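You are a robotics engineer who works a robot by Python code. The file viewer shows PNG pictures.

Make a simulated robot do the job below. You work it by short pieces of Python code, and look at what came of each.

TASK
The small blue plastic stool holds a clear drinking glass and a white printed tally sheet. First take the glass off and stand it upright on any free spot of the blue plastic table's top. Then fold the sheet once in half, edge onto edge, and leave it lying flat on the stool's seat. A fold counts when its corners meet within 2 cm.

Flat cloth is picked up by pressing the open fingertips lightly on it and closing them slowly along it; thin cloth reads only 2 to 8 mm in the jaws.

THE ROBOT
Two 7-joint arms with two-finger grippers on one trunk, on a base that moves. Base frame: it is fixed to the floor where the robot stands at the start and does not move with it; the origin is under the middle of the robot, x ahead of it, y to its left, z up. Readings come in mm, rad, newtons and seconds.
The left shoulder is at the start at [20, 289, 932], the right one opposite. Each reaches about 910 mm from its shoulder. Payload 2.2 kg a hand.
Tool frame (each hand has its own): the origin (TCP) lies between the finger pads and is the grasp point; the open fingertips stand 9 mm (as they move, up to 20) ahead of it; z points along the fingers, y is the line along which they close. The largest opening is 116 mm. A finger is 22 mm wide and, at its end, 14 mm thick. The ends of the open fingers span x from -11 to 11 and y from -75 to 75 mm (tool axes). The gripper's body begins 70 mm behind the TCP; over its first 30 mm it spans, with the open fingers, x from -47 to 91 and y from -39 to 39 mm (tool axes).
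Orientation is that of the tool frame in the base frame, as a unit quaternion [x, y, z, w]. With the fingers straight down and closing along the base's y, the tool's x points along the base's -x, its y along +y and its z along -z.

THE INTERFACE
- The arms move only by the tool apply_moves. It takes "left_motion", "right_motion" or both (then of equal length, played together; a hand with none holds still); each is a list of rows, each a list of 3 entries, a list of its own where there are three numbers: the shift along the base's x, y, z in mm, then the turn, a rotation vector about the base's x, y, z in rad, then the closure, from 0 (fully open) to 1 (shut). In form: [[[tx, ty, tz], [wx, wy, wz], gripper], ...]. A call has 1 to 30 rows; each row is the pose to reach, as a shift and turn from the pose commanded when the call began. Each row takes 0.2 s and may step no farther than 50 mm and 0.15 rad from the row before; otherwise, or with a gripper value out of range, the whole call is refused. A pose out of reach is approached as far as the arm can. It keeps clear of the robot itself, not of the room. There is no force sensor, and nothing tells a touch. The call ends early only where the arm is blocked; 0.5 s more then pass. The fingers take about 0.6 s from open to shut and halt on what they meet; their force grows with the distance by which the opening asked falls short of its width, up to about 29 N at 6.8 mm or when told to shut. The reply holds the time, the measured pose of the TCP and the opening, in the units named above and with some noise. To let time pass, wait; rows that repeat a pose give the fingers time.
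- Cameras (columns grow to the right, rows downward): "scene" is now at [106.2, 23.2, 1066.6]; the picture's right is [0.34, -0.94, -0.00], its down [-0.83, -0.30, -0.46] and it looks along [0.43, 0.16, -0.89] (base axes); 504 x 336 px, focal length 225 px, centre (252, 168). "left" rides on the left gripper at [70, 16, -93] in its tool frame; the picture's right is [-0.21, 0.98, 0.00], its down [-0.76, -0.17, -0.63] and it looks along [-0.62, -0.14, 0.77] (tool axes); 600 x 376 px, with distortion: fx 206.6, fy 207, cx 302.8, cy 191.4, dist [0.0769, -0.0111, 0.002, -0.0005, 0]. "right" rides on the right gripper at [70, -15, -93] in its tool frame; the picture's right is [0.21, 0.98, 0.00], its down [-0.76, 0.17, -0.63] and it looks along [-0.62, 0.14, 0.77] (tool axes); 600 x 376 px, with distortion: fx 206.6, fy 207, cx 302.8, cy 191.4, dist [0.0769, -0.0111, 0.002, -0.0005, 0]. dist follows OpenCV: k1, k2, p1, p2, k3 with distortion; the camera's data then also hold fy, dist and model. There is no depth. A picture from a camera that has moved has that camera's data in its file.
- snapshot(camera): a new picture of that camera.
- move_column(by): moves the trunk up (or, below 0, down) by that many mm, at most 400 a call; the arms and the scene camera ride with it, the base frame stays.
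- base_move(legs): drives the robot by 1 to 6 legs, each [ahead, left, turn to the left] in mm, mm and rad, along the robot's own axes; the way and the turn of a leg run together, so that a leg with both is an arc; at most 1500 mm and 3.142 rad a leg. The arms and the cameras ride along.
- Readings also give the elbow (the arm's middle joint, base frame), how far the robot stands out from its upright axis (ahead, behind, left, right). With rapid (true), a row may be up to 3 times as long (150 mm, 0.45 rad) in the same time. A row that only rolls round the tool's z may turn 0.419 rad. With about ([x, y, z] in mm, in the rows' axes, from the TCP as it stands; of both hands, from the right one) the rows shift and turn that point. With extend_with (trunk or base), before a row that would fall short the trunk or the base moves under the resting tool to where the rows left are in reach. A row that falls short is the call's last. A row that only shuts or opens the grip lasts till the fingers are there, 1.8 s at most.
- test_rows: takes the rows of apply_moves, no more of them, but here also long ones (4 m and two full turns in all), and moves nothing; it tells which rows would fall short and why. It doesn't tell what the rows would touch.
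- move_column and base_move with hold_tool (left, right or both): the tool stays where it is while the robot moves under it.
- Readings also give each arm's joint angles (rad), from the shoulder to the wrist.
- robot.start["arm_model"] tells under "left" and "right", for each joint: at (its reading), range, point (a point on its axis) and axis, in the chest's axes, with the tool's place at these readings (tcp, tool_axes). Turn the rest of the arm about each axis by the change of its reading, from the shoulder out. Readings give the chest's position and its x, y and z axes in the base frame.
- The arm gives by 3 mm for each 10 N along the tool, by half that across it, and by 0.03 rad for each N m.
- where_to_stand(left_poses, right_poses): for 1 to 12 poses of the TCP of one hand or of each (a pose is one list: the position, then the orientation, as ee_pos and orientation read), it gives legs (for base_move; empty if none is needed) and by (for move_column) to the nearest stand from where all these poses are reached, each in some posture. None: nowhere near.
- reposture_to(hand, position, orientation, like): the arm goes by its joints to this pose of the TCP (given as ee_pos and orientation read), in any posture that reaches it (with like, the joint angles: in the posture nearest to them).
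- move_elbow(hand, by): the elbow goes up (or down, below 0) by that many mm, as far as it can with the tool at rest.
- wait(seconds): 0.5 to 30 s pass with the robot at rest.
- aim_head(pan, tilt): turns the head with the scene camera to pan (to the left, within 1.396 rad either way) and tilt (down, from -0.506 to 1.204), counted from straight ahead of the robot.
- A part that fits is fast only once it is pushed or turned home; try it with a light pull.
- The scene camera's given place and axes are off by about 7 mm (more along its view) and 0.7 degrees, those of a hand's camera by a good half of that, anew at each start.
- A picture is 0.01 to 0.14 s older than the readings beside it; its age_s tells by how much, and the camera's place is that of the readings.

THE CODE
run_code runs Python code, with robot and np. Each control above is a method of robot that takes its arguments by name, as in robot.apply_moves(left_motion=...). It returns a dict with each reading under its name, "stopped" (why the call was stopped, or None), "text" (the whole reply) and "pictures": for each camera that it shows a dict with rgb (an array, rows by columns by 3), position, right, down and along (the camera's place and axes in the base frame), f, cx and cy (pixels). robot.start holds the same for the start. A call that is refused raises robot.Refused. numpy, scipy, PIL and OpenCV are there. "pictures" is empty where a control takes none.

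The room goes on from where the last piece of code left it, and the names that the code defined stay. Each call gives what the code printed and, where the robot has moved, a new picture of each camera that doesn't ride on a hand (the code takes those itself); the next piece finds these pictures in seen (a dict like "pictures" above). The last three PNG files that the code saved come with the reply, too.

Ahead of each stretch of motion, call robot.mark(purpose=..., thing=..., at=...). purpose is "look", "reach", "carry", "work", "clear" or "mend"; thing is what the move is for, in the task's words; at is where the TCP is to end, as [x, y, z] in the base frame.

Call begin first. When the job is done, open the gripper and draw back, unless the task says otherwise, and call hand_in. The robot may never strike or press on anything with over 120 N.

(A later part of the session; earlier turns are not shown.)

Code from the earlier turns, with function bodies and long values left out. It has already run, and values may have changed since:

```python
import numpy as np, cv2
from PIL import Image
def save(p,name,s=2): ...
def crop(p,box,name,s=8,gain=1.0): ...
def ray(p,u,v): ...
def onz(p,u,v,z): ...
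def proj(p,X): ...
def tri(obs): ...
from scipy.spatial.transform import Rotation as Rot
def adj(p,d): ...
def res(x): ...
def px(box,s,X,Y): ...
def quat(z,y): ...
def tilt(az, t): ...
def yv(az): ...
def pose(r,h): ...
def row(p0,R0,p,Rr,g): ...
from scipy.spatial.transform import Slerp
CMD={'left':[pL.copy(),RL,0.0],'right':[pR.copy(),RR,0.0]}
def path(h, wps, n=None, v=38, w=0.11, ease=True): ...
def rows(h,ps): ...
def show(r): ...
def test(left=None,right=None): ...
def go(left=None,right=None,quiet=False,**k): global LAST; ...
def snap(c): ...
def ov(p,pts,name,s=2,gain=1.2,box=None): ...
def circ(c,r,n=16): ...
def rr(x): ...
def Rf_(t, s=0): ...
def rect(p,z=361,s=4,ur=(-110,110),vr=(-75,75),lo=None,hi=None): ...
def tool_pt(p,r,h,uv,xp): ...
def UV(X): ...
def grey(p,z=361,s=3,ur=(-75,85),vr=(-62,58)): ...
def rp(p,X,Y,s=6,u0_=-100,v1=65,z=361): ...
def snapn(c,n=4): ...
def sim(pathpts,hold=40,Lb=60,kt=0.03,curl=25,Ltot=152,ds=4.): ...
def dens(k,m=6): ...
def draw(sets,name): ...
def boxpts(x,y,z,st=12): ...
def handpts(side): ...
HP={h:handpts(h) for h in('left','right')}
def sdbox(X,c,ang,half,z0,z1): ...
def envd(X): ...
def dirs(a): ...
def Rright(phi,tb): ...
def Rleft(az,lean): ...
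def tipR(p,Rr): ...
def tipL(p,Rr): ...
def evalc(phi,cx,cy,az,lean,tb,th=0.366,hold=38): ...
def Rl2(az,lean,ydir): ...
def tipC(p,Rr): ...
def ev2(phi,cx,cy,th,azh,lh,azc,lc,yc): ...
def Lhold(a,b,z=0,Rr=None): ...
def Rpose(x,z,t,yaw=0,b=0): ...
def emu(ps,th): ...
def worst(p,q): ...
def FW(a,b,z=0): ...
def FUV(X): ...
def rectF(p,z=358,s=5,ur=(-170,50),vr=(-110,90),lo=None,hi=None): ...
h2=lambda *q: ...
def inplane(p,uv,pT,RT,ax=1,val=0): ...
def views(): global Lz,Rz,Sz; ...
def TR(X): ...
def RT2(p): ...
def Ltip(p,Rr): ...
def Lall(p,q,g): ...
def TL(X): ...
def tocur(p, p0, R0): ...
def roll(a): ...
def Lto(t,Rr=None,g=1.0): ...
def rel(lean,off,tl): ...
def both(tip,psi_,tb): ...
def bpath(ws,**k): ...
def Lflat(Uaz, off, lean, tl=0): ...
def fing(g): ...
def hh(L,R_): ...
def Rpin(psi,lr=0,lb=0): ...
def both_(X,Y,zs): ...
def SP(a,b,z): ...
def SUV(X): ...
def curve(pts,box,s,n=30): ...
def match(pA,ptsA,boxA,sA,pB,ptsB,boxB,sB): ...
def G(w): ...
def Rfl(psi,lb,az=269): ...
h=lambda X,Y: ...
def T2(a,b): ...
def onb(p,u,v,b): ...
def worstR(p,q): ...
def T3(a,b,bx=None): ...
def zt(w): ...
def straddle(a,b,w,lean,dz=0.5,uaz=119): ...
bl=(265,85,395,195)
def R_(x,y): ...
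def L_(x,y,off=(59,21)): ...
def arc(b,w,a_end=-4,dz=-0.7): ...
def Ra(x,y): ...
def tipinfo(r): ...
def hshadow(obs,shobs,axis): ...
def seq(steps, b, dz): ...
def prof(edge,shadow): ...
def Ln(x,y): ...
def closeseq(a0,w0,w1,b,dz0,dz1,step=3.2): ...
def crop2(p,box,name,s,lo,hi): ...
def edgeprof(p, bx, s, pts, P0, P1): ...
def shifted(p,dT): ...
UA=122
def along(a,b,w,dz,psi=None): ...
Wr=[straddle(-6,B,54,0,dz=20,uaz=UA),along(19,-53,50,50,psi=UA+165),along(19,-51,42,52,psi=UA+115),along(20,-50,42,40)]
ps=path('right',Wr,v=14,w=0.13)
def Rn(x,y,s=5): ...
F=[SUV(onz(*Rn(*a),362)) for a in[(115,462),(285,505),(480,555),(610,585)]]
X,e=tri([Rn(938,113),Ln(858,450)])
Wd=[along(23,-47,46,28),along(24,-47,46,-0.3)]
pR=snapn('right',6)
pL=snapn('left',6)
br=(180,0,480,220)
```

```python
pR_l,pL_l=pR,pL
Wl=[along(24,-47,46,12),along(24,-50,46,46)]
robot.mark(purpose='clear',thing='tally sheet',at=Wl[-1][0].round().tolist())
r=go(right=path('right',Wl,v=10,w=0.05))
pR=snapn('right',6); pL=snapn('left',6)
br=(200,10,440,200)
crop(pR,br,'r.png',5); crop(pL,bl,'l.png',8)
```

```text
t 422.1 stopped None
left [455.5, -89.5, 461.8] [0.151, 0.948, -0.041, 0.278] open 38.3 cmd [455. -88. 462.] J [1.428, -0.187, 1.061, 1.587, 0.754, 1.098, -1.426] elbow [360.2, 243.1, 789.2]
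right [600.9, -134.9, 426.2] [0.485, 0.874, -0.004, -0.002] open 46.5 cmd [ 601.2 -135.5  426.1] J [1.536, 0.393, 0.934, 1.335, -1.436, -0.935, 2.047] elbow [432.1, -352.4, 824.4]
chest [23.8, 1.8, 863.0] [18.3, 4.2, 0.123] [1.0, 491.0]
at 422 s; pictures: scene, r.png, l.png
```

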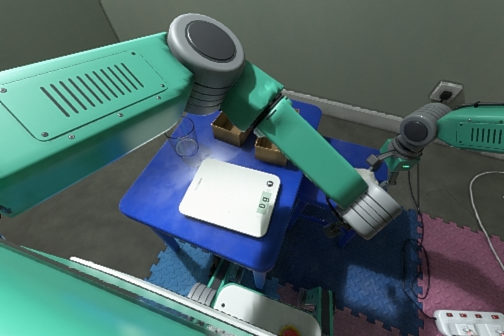

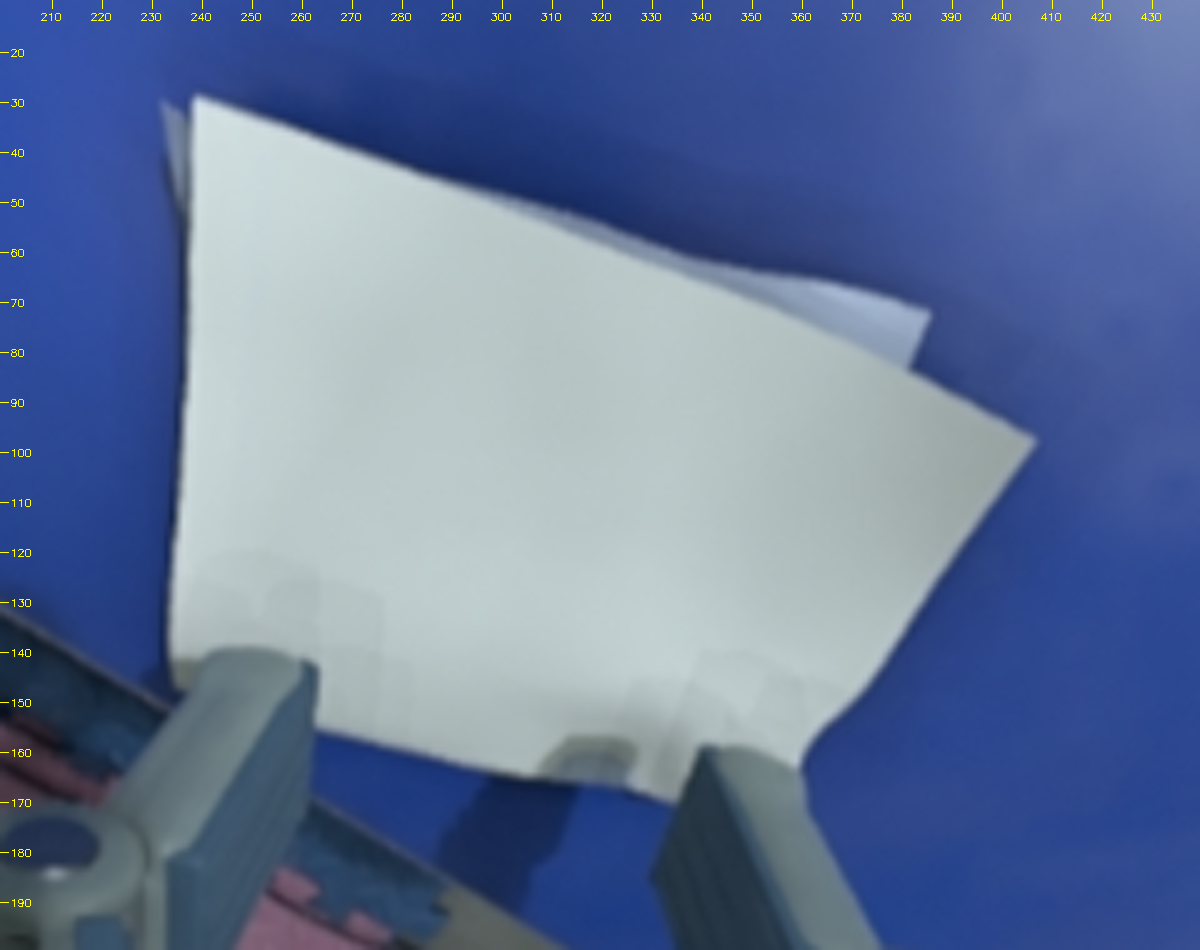

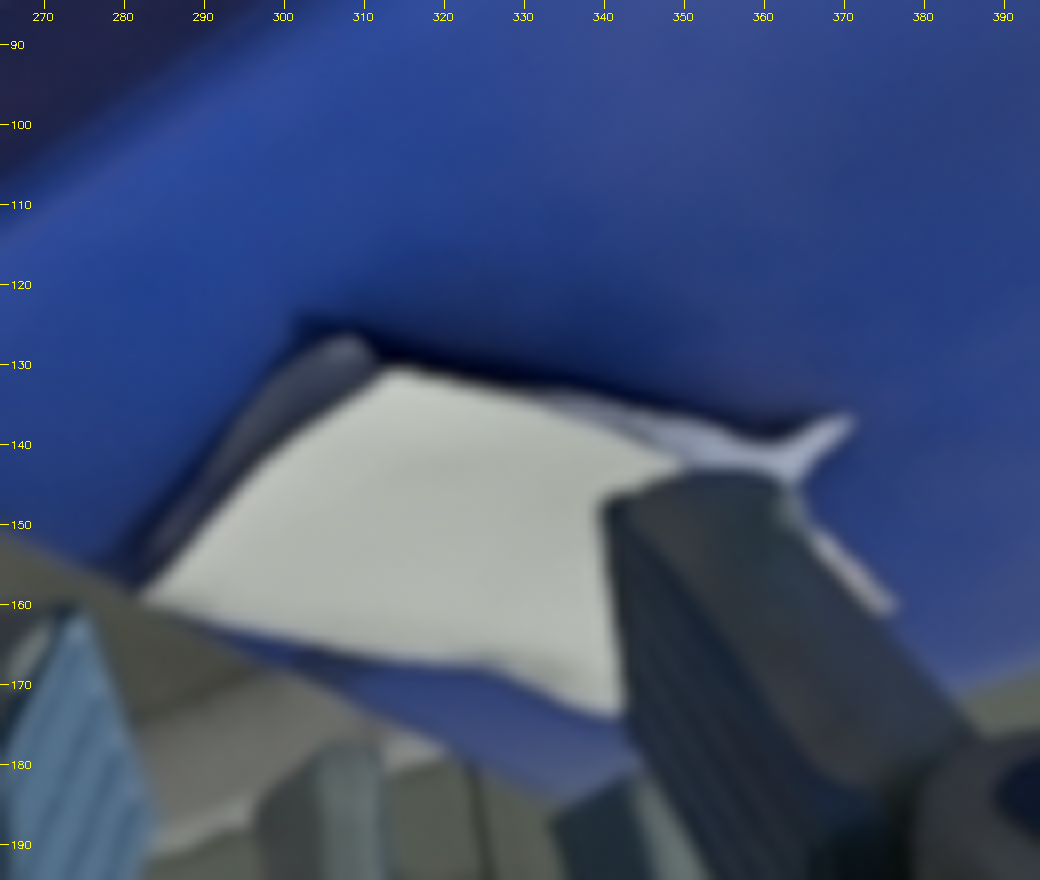

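```python
P={}
for nm,a,b in [('foldnear',(180,690),(140,598)),('botnear',(161,100),(350,335)),('topnear',(196,95),(392,367)),('topfar',(1037,440),(898,606)),('botfar',(932,313),(855,415))]:
    X,e=tri([Rn(*a),Ln(*b)]); P[nm]=X; print(nm,SUV(X),e)
print('gaps',np.linalg.norm(P['topnear']-P['botnear']),np.linalg.norm(P['topfar']-P['botfar']))
print(SUV(pR['position']))
print([SUV(onz(*Rn(*a),364)).tolist() for a in[(180,690),(318,727),(520,777),(620,787),(675,803)]])
crop2(pR,(290,40,420,185),'a.png',7,110,230)
```

```text
foldnear [  6.5   3.6 367.8] [0.8, 0.8]
botnear [ 80.5   4.7 368.9] [0.0, 0.0]
topnear [ 8.220e+01 -1.000e-01  3.737e+02] [0.1, 0.1]
topfar [ 73.1 -99.  388.8] [0.0, 0.0]
botfar [ 79.3 -92.4 358.2] [0.3, 0.3]
gaps 7.019971509913726 31.913320103054193
[ 95.1 -33.5 518.4]
[[5.1, 3.9, 364.0], [3.3, -18.6, 364.0], [1.2, -53.8, 364.0], [3.0, -71.4, 364.0], [1.9, -81.8, 364.0]]
at 422 s; pictures: a.png
```

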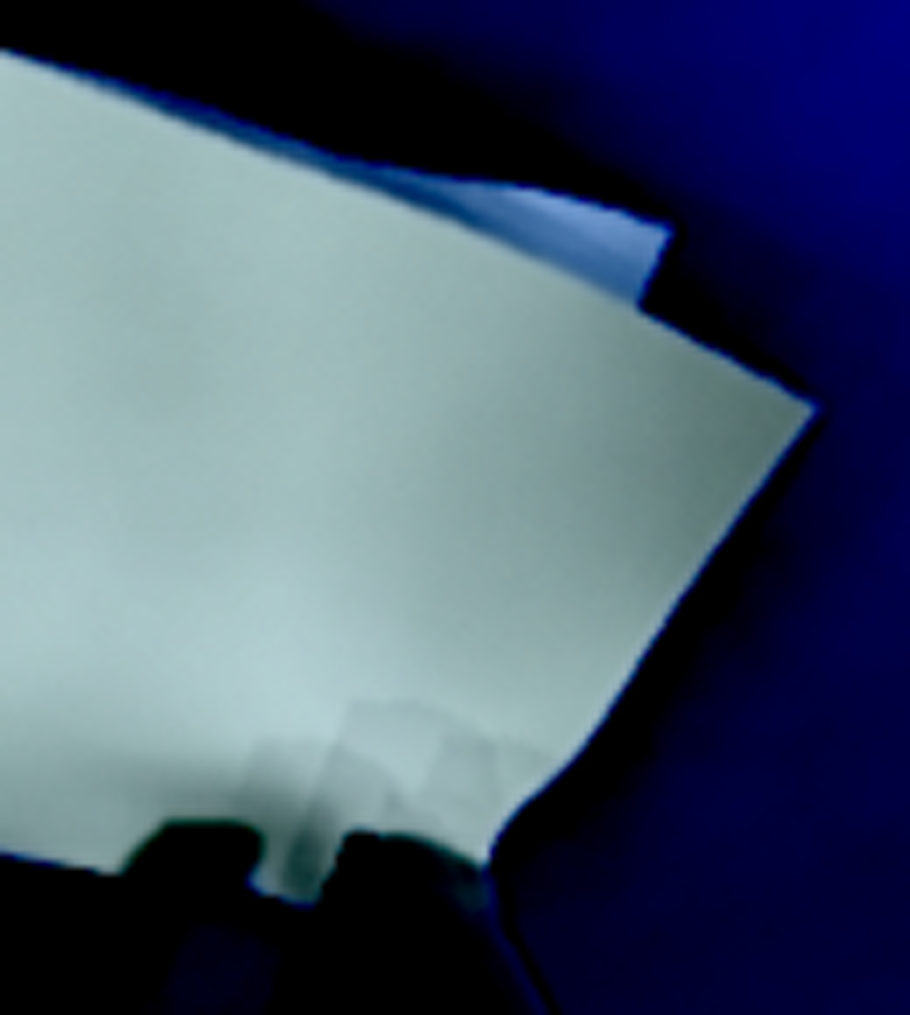

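```python
def diag(s_front,t,w,dz):
    s=s_front-w/2; return along((s+t)/2**.5,(t-s)/2**.5,w,dz,psi=UA+135)
Wd=[diag(103,-13,40,36),diag(104,-13,40,24),diag(106.5,-13,40,10),diag(107.5,-13,40,-1.8)]
ps=path('right',Wd,v=9,w=0.13)
print(len(ps),[hh(CMD['left'],p)[0] for p in ps], hh(CMD['left'],ps[-1]),hh(CMD['left'],diag(107.5,-13,24,-1.8)))
print(Wd[-1][0],Wd[-1][1].as_matrix().round(2))
```

```text
13 [np.float64(57.2), np.float64(53.4), np.float64(50.4), np.float64(48.3), np.float64(47.9), np.float64(48.5), np.float64(50.1), np.float64(48.4), np.float64(43.5), np.float64(38.8), np.float64(34.6), np.float64(32.3), np.float64(31.6)] (np.float64(31.6), array([-11.,  29.,  20.]), array([ 94.,   4., -78.])) (np.float64(31.5), array([-11.,  32.,  20.]), array([ 94.,   4., -78.]))
[ 603.82280019 -100.01887646  378.43997598] [[-0.97  0.22  0.  ]
 [ 0.22  0.97  0.  ]
 [ 0.    0.   -1.  ]]
at 422 s; pictures: none, as the robot has not moved
```

```python
robot.mark(purpose='mend',thing='tally sheet',at=Wd[-1][0].round().tolist())
r=go(right=ps)
pR=snapn('right',6); pL=snapn('left',6)
br=(170,20,450,250)
crop(pR,br,'r.png',4); crop(pL,bl,'l.png',8)
```

```text
t 425.0 stopped None
left [455.4, -89.4, 462.2] [0.151, 0.947, -0.041, 0.279] open 38.3 cmd [455. -88. 462.] J [1.421, -0.19, 1.056, 1.58, 0.749, 1.094, -1.426] elbow [358.2, 239.4, 791.2]
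right [604.2, -101.8, 382.2] [0.115, 0.993, 0.0, 0.0] open 41.3 cmd [ 603.8 -100.   378.4] J [1.408, 0.281, 0.974, 1.155, -1.452, -0.923, 1.239] elbow [432.2, -311.7, 783.8]
chest [23.3, 3.5, 867.0] [18.4, 4.2, 0.123] [1.0, 491.0]
at 425 s; pictures: scene, r.png, l.png
```

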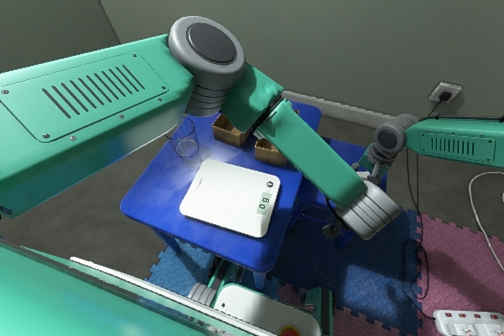

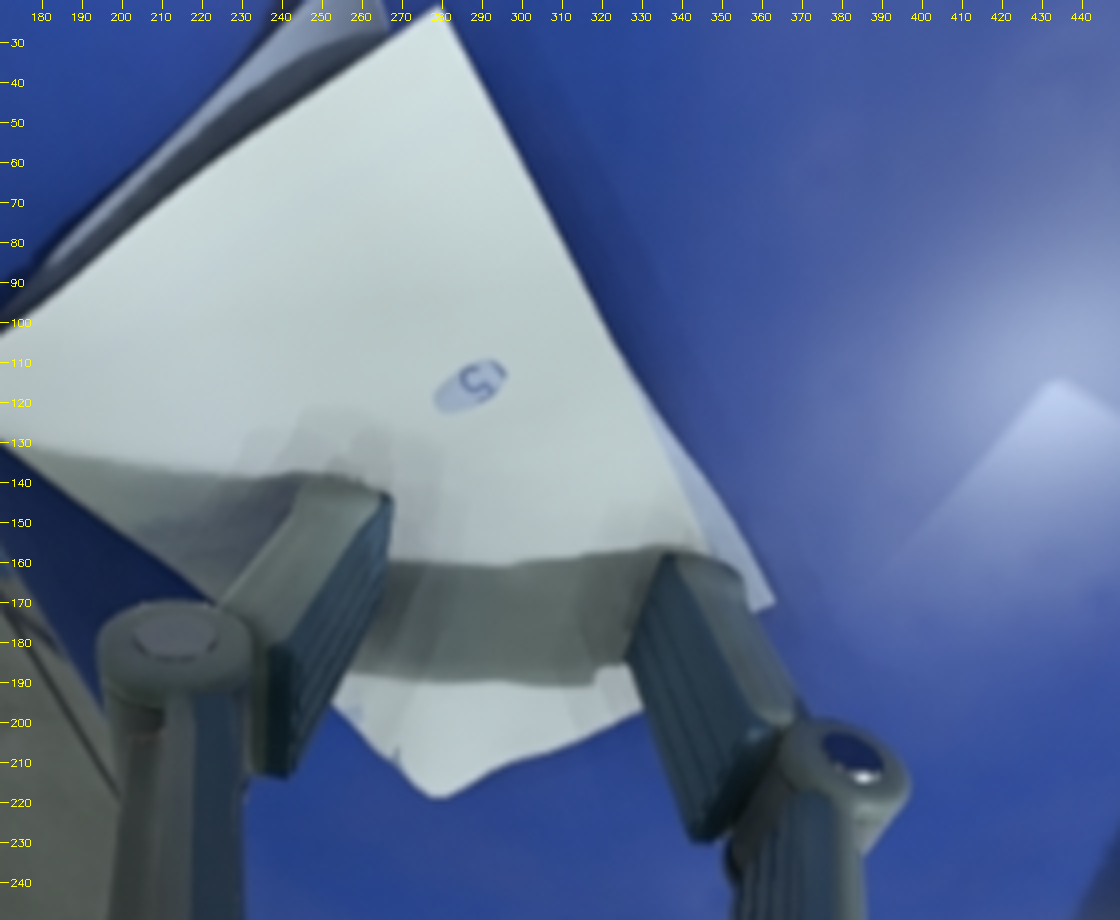

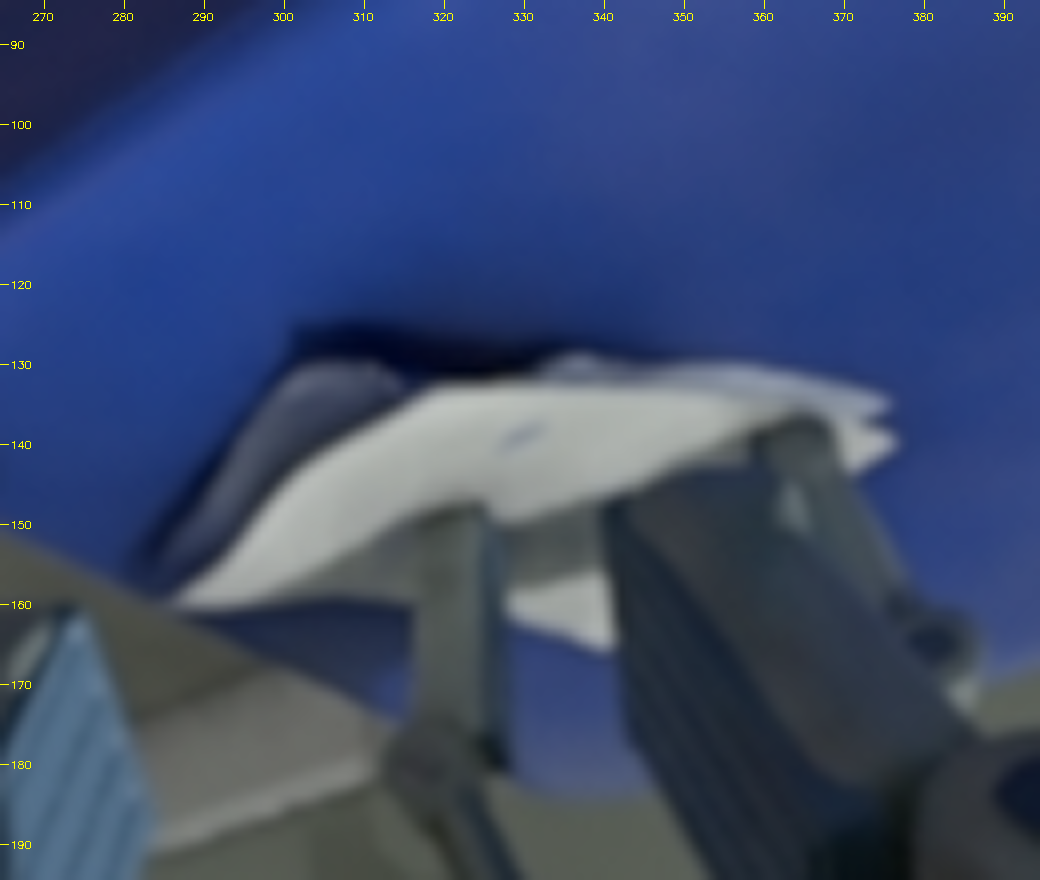

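```python
def seqd(ws,s_front,t,dz):
    Pp=[diag(s_front,t,w,dz) for w in ws]
    out=[(CMD['right'][0].copy(),Pp[0][1],Pp[0][2])]
    for i in range(len(Pp)): out.append((Pp[i][0],Pp[i][1],Pp[min(i+1,len(Pp)-1)][2]))
    return out
ps=seqd([36.8,33.5,30.3,27],107.5,-13,-1.3)
robot.mark(purpose='work',thing='tally sheet',at=ps[-1][0].round().tolist())
r=go(right=ps)
pR=snapn('right',6); pL=snapn('left',6)
crop(pR,br,'r.png',4); crop(pL,bl,'l.png',8)
```

```text
t 427.1 stopped None
left [455.3, -89.6, 462.1] [0.151, 0.947, -0.041, 0.279] open 38.3 cmd [455. -88. 462.] J [1.421, -0.19, 1.056, 1.578, 0.749, 1.093, -1.426] elbow [359.3, 239.9, 789.8]
right [607.3, -94.9, 382.0] [0.115, 0.993, -0.002, 0.002] open 26.3 cmd [605.3 -93.7 378.9] J [1.407, 0.262, 0.97, 1.136, -1.449, -0.923, 1.241] elbow [432.6, -303.7, 783.4]
chest [22.9, 3.5, 867.0] [18.3, 4.2, 0.123] [1.0, 491.0]
at 427 s; pictures: scene, r.png, l.png
```

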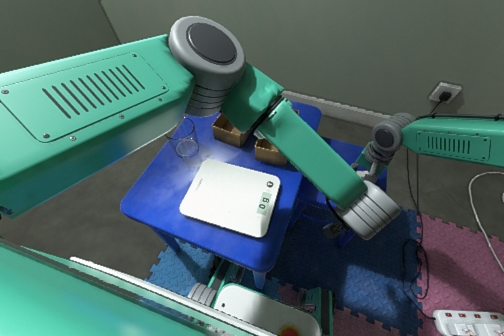

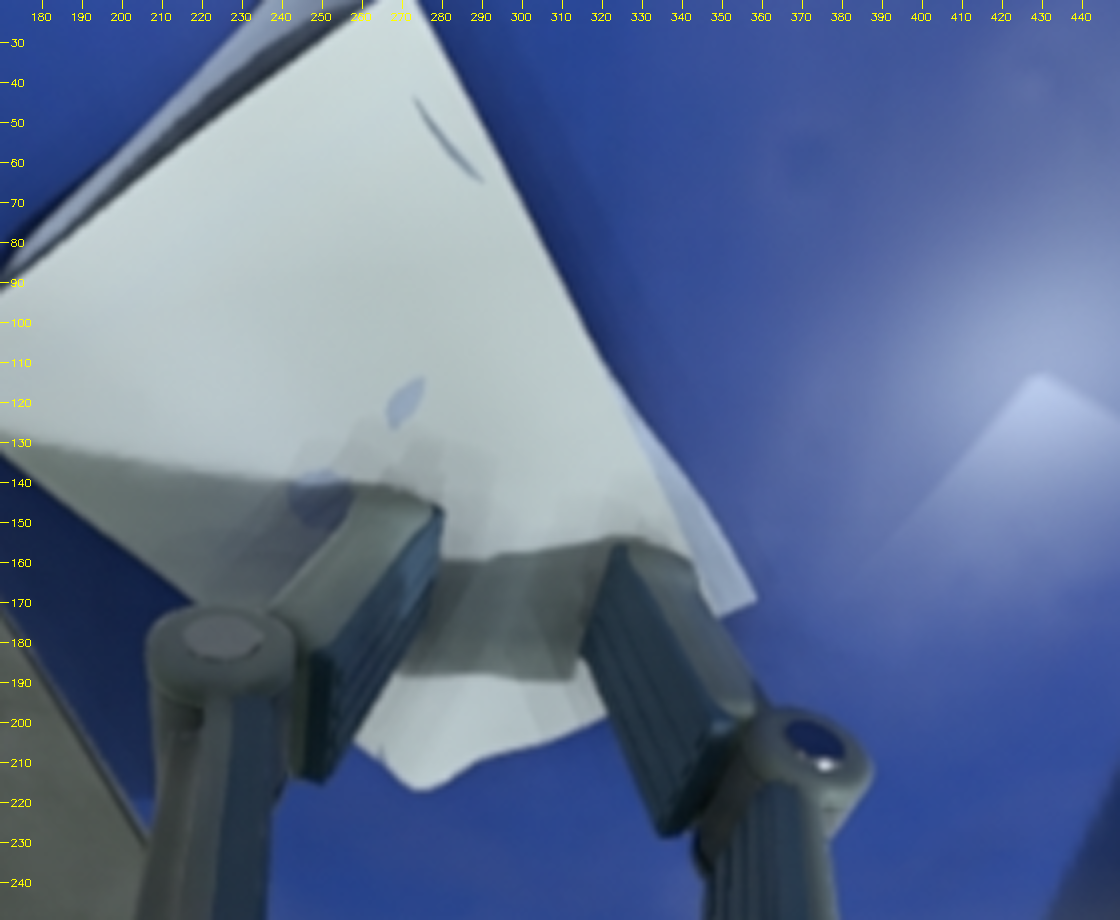

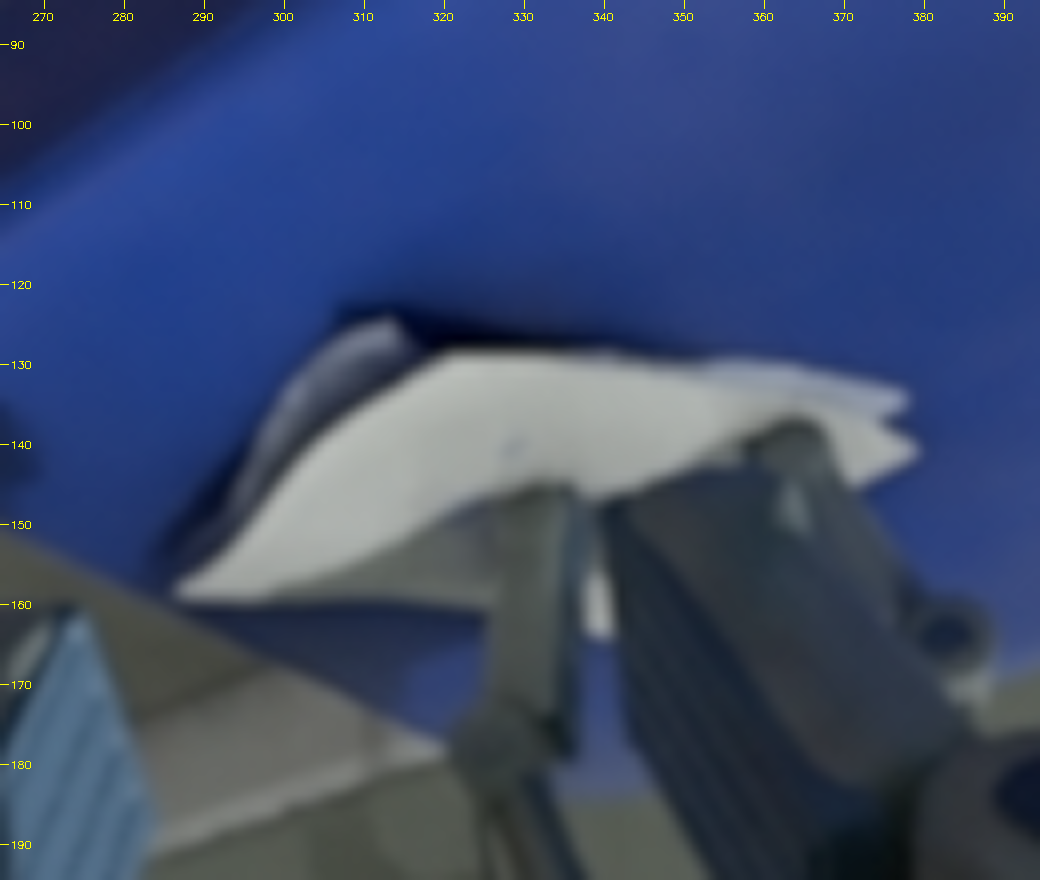

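```python
Wl=[diag(107.5,-13,28,10),diag(100,-10,40,44)]
robot.mark(purpose='clear',thing='tally sheet',at=Wl[-1][0].round().tolist())
r=go(right=path('right',Wl,v=10,w=0.05))
pR=snapn('right',6); pL=snapn('left',6)
br=(170,10,410,210)
crop(pR,br,'r.png',5); crop(pL,bl,'l.png',8)
```

```text
t 428.9 stopped None
left [455.5, -89.5, 461.8] [0.151, 0.948, -0.041, 0.278] open 38.3 cmd [455. -88. 462.] J [1.426, -0.188, 1.061, 1.585, 0.754, 1.098, -1.426] elbow [357.5, 241.5, 789.6]
right [599.3, -108.6, 422.6] [0.114, 0.994, 0.0, 0.001] open 39.6 cmd [ 599.2 -106.7  424.2] J [1.51, 0.346, 0.967, 1.304, -1.457, -0.951, 1.299] elbow [433.4, -333.0, 817.5]
chest [24.8, 3.4, 863.1] [18.3, 4.2, 0.123] [1.0, 491.0]
at 429 s; pictures: scene, r.png, l.png
```

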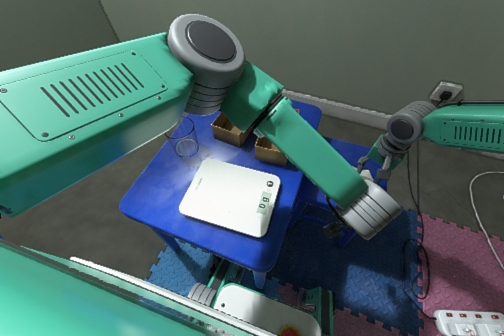

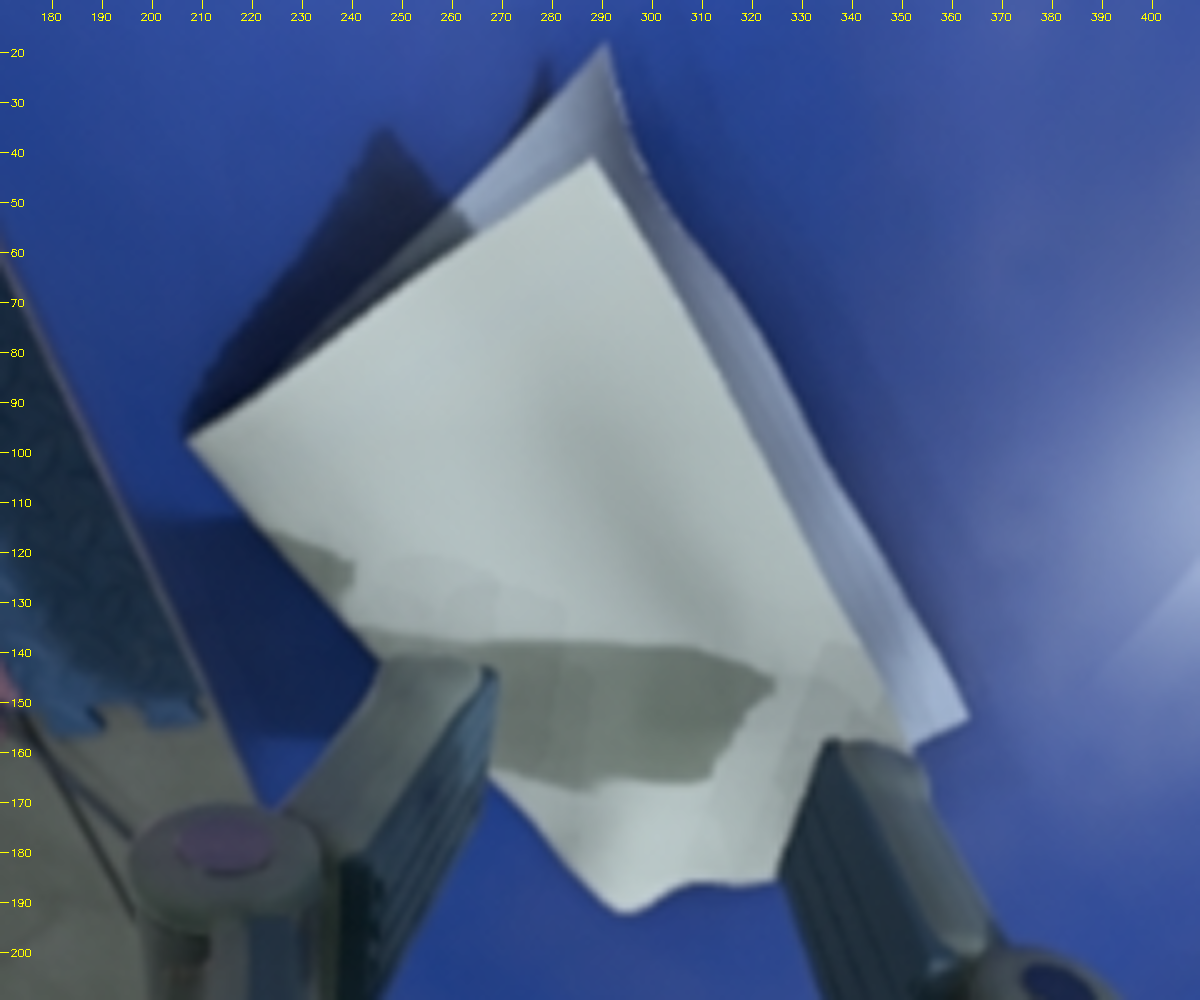

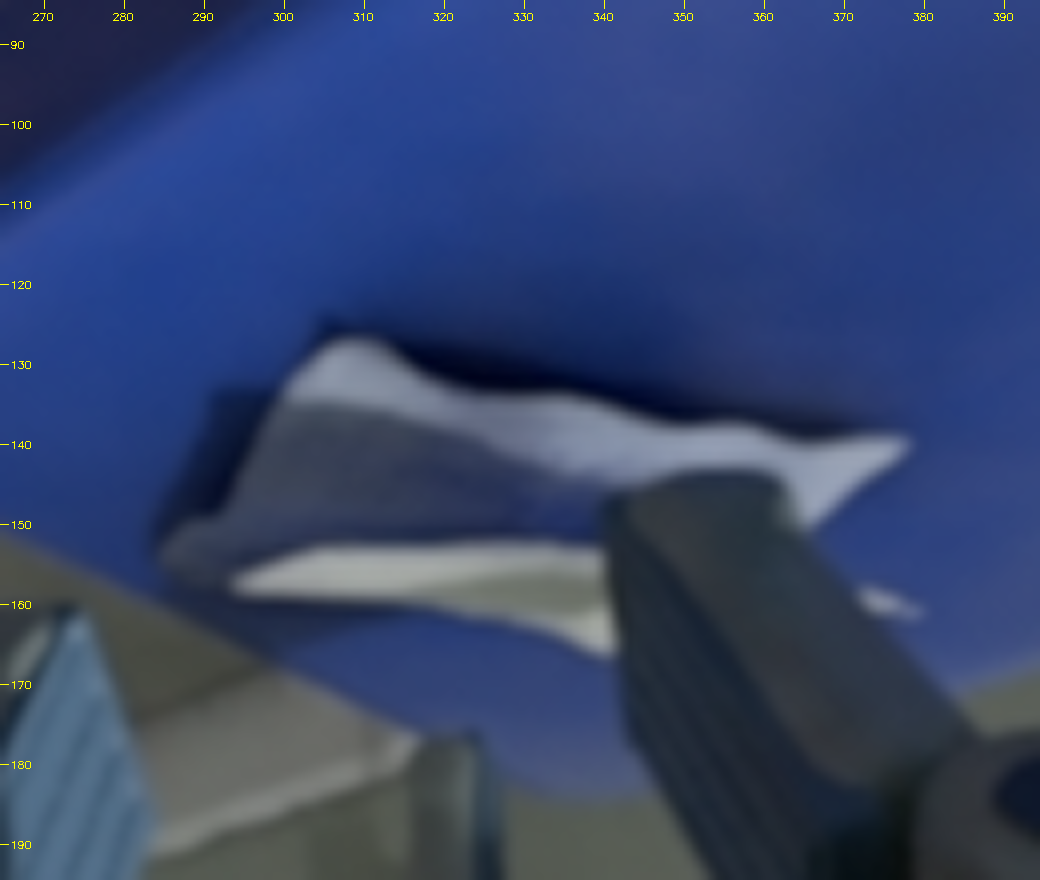

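```python
P={}
for nm,a,b in [('foldnear',(187,440),(163,560)),('botnear',(607,42),(368,337)),('topnear',(595,158),(335,547)),('botfar',(970,717),(912,443))]:
    X,e=tri([Rn(*a),Ln(*b)]); P[nm]=X; print(nm,SUV(X),e)
print('topfar',[SUV(onz(*Ln(922,612),z)).tolist() for z in(388,392,396)])
print([SUV(onz(*Rn(*a),362)).tolist() for a in[(187,440),(280,550),(378,660),(490,778),(560,850),(625,912)]])
```

```text
foldnear [  6.5  -1.2 359.9] [0.5, 0.5]
botnear [ 80.2   1.3 367.9] [0.4, 0.4]
topnear [ 72.9  -0.5 394.1] [5.8, 5.8]
botfar [ 83.2 -98.5 364.7] [0.3, 0.3]
topfar [[71.7, -106.3, 388.0], [77.2, -99.0, 392.0], [82.7, -91.7, 396.0]]
[[7.9, -1.6, 362.0], [7.4, -18.8, 362.0], [7.4, -39.4, 362.0], [8.4, -66.0, 362.0], [9.5, -85.0, 362.0], [11.2, -103.6, 362.0]]
at 429 s; pictures: none, as the robot has not moved
```

```python
Wd=[along(30,-54,46,42,psi=UA+100),along(26,-52,46,28),along(26.5,-52,46,-0.3)]
robot.mark(purpose='work',thing='tally sheet',at=Wd[-1][0].round().tolist())
ps=path('right',Wd,v=7,w=0.13)
print(len(ps),min(hh(CMD['left'],p)[0] for p in ps))
r=go(right=ps)
pR=snapn('right',6); pL=snapn('left',6)
br=(180,0,480,220)
crop(pR,br,'r1.png',3); crop(pL,bl,'l1.png',6)
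a_=np.array(Image.open('r1.png')); b_=np.array(Image.open('l1.png')); Image.fromarray(np.hstack([a_,b_])).save('loaded.png')
Wl=[along(26.5,-52,46,12),along(26.5,-54,46,46)]
robot.mark(purpose='clear',thing='tally sheet',at=Wl[-1][0].round().tolist())
r=go(right=path('right',Wl,v=8,w=0.05))
pR=snapn('right',6); pL=snapn('left',6)
br=(200,10,440,200)
crop(pR,br,'r.png',5); crop(pL,bl,'l.png',8)
```

```text
14 38.6
t 432.1 stopped None
left [455.4, -89.5, 462.1] [0.151, 0.947, -0.041, 0.279] open 38.3 cmd [455. -88. 462.] J [1.424, -0.188, 1.059, 1.583, 0.75, 1.094, -1.426] elbow [357.5, 241.5, 789.6]
right [602.1, -131.8, 380.6] [0.484, 0.875, -0.002, 0.001] open 46.1 cmd [ 601.5 -132.3  379.8] J [1.44, 0.349, 0.93, 1.225, -1.452, -0.888, 2.014] elbow [430.4, -333.9, 790.7]
chest [24.1, 2.1, 867.0] [18.4, 4.2, 0.123] [1.0, 491.0]
t 433.9 stopped None
left [455.6, -89.5, 461.9] [0.151, 0.948, -0.041, 0.278] open 38.3 cmd [455. -88. 462.] J [1.428, -0.187, 1.061, 1.587, 0.754, 1.098, -1.426] elbow [357.5, 241.5, 789.6]
right [603.9, -132.7, 425.4] [0.483, 0.875, -0.004, 0.0] open 46.0 cmd [ 603.2 -131.3  426.1] J [1.531, 0.384, 0.941, 1.318, -1.435, -0.944, 2.04] elbow [435.6, -348.6, 822.0]
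chest [24.7, 2.4, 862.9] [18.3, 4.2, 0.123] [1.0, 491.0]
at 434 s; pictures: scene, loaded.png, r.png, l.png
```

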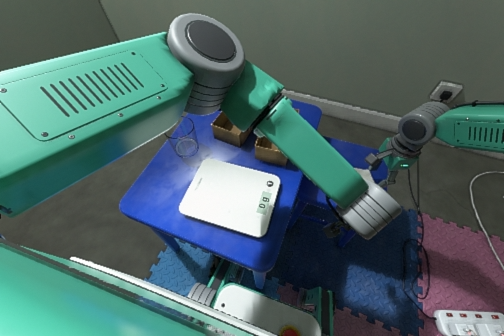

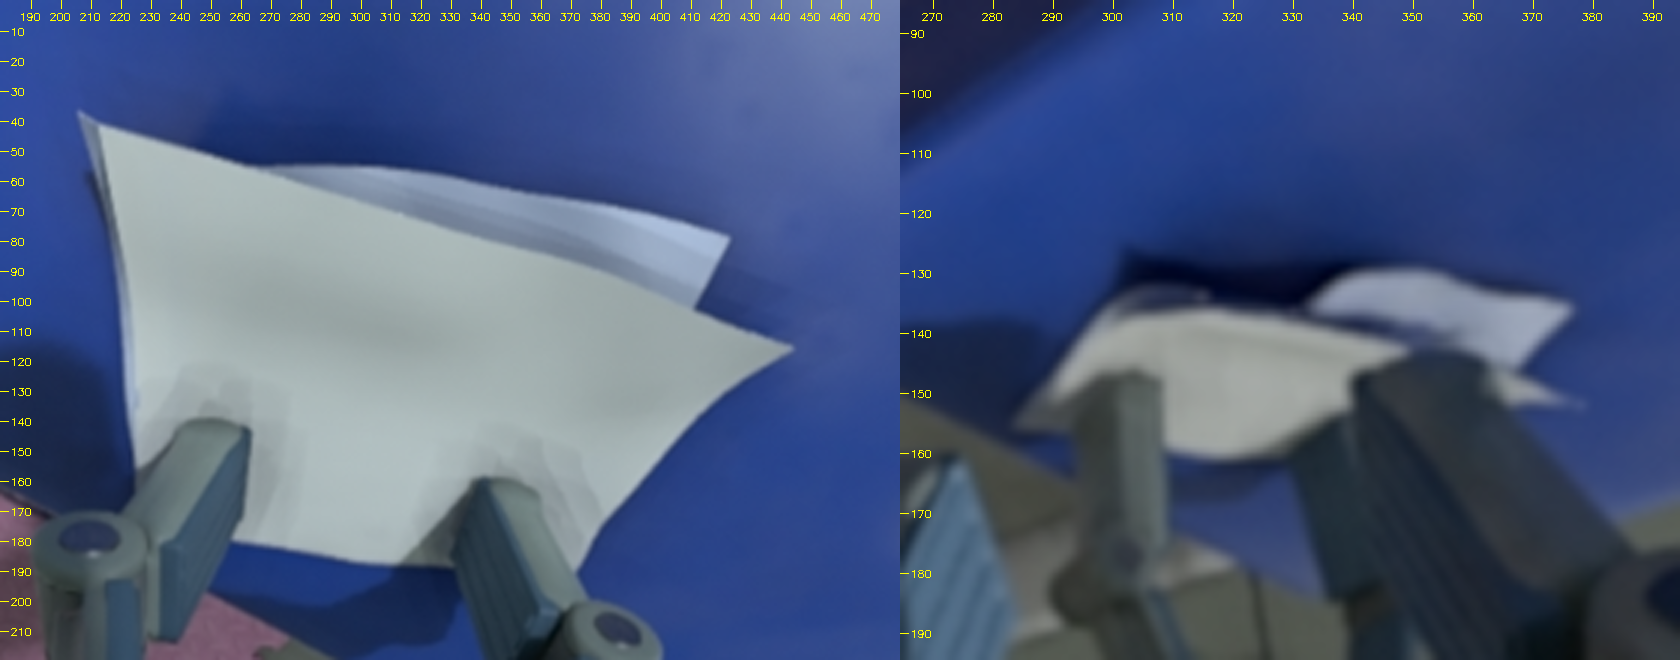

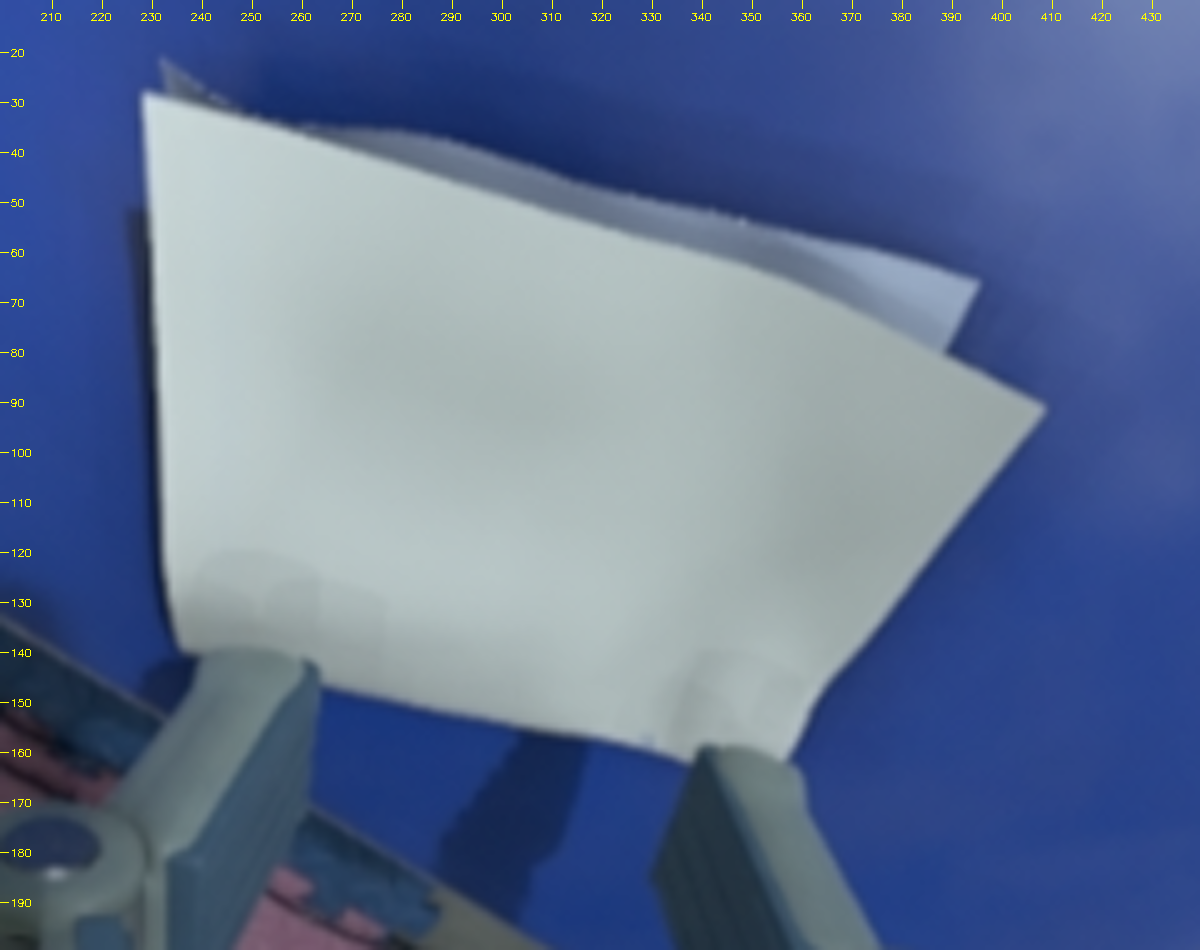

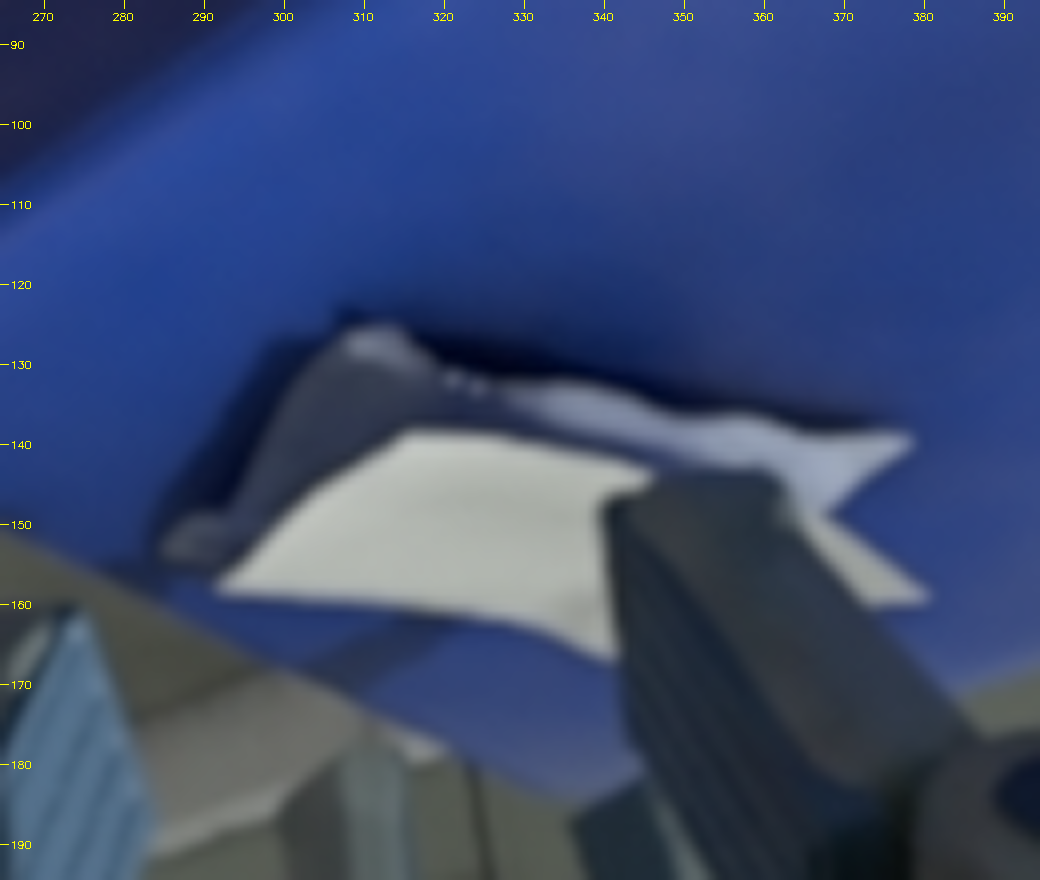

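```python
def meas(lst):
    P={}
    for nm,a,b in lst:
        X,e=tri([Rn(*a),Ln(*b)]); P[nm]=X; print(nm,SUV(X).tolist(),e)
    for s_ in('near','far'):
        if 'top'+s_ in P and 'bot'+s_ in P: print(s_,round(np.linalg.norm(P['top'+s_]-P['bot'+s_]),1))
    return P
P=meas([('foldnear',(182,652),(162,552)),('botnear',(161,57),(400,326)),('topnear',(143,91),(402,430)),('topfar',(1047,408),(934,600)),('botfar',(981,283),(916,438))])
```

```text
foldnear [9.7, 1.1, 361.1] [0.2, 0.2]
botnear [84.7, 0.7, 370.1] [1.0, 1.0]
topnear [82.0, -0.2, 383.3] [0.1, 0.1]
topfar [77.2, -101.5, 389.6] [0.7, 0.7]
botfar [84.5, -97.8, 365.0] [0.3, 0.3]
near 13.5
far 25.9
at 434 s; pictures: none, as the robot has not moved
```

```python
for h in HP: print(h,HP[h].shape,HP[h].min(0),HP[h].max(0))
am=robot.start['arm_model']['left']
print([ (j['range']) for j in am['joints']] if 'joints' in am else am.keys())
```

```text
left (526, 3) [ -55.08292052  -52.61185959 -263.18996161] [ 94.          55.85816795 -15.        ]
right (526, 3) [ -55.08292052  -52.61185959 -263.18996161] [ 94.          55.85816795 -15.        ]
dict_keys(['at', 'range', 'point', 'axis', 'slides', 'tcp', 'tool_axes'])
at 434 s; pictures: none, as the robot has not moved
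```

```python
def Lor(az,pitch):
    a,p=np.radians(az),np.radians(pitch)
    z=np.array([np.cos(p)*np.cos(a),np.cos(p)*np.sin(a),-np.sin(p)]); x=np.array([np.sin(a),-np.cos(a),0]); y=np.cross(z,x)
    return Rot.from_matrix(np.c_[x,y,z])
def Lpad(a,b,z,w,az=-13,pitch=26):
    # lower pad's front edge centre at (a,b,z)
    q=Lor(az,pitch); return (SP(a,b,z)-q.apply([0,w/2,zt(w)]),q,G(w))
for az in(-13,-8,-3):
  for nm,Lp in[('pre',Lpad(100,-78,383,22,az)),('in',Lpad(46,-82,375,22,az))]:
    X=Lp[1].apply(np.vstack([HP['left'],fing(Lp[2])]))+Lp[0]
    print(az,nm,Lp[0].round(),'table',worst(Lp[0],Lp[1]),'low',X[:,2].min().round(1),'wrist',(Lp[0]+Lp[1].apply([0,0,-230])).round())
Lin=Lpad(46,-82,375,22); Lc=(Lin[0],Lin[1],1.0)
stop=along(-4.5,-72,24,1.5,psi=UA+270)
print('stop',hh(Lin,stop))
for psi in(UA+180,UA+225,UA+270):
    for z_ in(35,6):
        Wp=along(80-11/2**.5,-102+11/2**.5,2,z_,psi=psi); print(psi,z_,hh(Lc,Wp))
```

```text
-13 pre [571. -53. 402.] table (20, array([ -38.,   36., -226.]), array([366.,  34., 468.])) low 371.6 wrist [370.  -7. 503.]
-13 in [603. -97. 394.] table (58, array([ -52.,   20., -215.]), array([418.,  -1., 470.])) low 363.6 wrist [402. -50. 495.]
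-8 pre [571. -54. 402.] table (33, array([ -52.,   20., -215.]), array([378.,  25., 478.])) low 371.6 wrist [366. -26. 503.]
-8 in [603. -98. 394.] table (75, array([ -52.,   20., -215.]), array([410., -18., 470.])) low 363.6 wrist [398. -69. 495.]
-3 pre [571. -55. 402.] table (49, array([ -52.,   20., -215.]), array([372.,   7., 478.])) low 371.6 wrist [364. -45. 503.]
-3 in [603. -99. 394.] table (93, array([ -52.,   20., -215.]), array([404., -37., 470.])) low 363.6 wrist [396. -88. 495.]
stop (np.float64(18.7), array([ 11., -24.,  20.]), array([-14., -13., -29.]))
302 35 (np.float64(2.0), array([-11., -17.,   5.]), array([  5., -18.,   5.]))
302 6 (np.float64(1.3), array([-11., -21.,  -5.]), array([ 11., -13., -30.]))
347 35 (np.float64(1.4), array([-14., -40., -29.]), array([ 14.,  13., -29.]))
347 6 (np.float64(2.2), array([-14., -13., -15.]), array([ 14.,  13., -29.]))
392 35 (np.float64(1.1), array([-11., -34., -46.]), array([-11.,  32., -31.]))
392 6 (np.float64(1.0), array([-14.,  -0., -29.]), array([-11.,  31., -22.]))
at 434 s; pictures: none, as the robot has not moved
```

```python
AZ=-9
Lpre=Lpad(104,-78,384,22,AZ)
Rw=[along(16,-60,38,50,psi=UA+170),along(0,-68,26,42,psi=UA+245),along(-6,-72,24,22,psi=UA+270),along(-4.5,-72,24,1.8,psi=UA+270)]
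pr=path('right',Rw,v=12,w=0.142,n=28)
mid=Slerp([0,1],Rot.concatenate([CMD['left'][1],Lpre[1]]))
Lw=[(np.array([462,-88,460.]),mid(0.3),G(34)),(np.array([492,-80,447.]),mid(0.72),G(26)),(np.array([535,-60,420.]),mid(0.97),G(22)),Lpre]
pl=path('left',Lw,v=14,w=0.08,n=28)
print([round(hh(a,b)[0]) for a,b in zip(pl,pr)])
print([worst(a[0],a[1])[0] for a in pl[::2]])
print([round((a[1].apply(np.vstack([HP['left'],fing(a[2])]))+a[0])[:,2].min()) for a in pl[::2]])
print(max((pr[i+1][1]*pr[i][1].inv()).magnitude() for i in range(27)))
print(test(left=pl,right=pr))
```

```text
[60, 59, 58, 56, 53, 53, 55, 54, 54, 60, 69, 79, 76, 74, 70, 68, 69, 68, 67, 65, 65, 68, 73, 76, 70, 65, 60, 57]
[70, 76, 82, 90, 94, 89, 82, 75, 69, 64, 54, 43, 38, 30]
[439, 436, 433, 430, 427, 424, 421, 418, 414, 410, 403, 394, 385, 375]
0.12807931636582703
every row is in reach
at 434 s; pictures: scene
```

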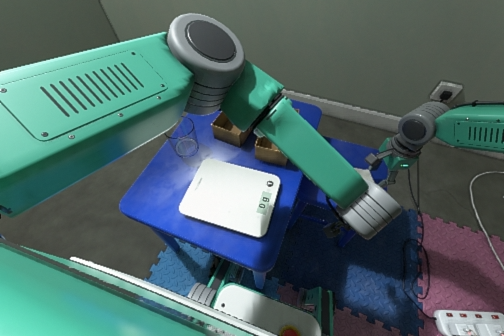

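```python
robot.mark(purpose='reach',thing='tally sheet',at=Lpre[0].round().tolist())
r=go(left=pl,right=pr)
pR=snapn('right',6); pL=snapn('left',6)
crop(pR,(150,90,450,300),'r.png',4); crop(pL,(150,40,450,280),'l.png',4)
```

```text
t 440.8 stopped None
left [568.1, -51.3, 401.1] [-0.551, 0.648, -0.4, 0.342] open 22.4 cmd [568.9 -50.7 402.9] J [0.845, -0.063, 1.41, 1.19, -0.314, 1.052, 0.127] elbow [274.3, 275.4, 609.1]
right [635.3, -148.4, 382.0] [0.874, -0.486, -0.002, -0.004] open 24.2 cmd [ 634.9 -148.   381.9] J [1.363, 0.368, 1.072, 1.084, -1.475, -0.967, -1.264] elbow [424.3, -341.2, 768.1]
chest [24.4, 2.0, 864.8] [18.3, 4.2, 0.123] [1.0, 491.0]
at 441 s; pictures: scene, r.png, l.png
```

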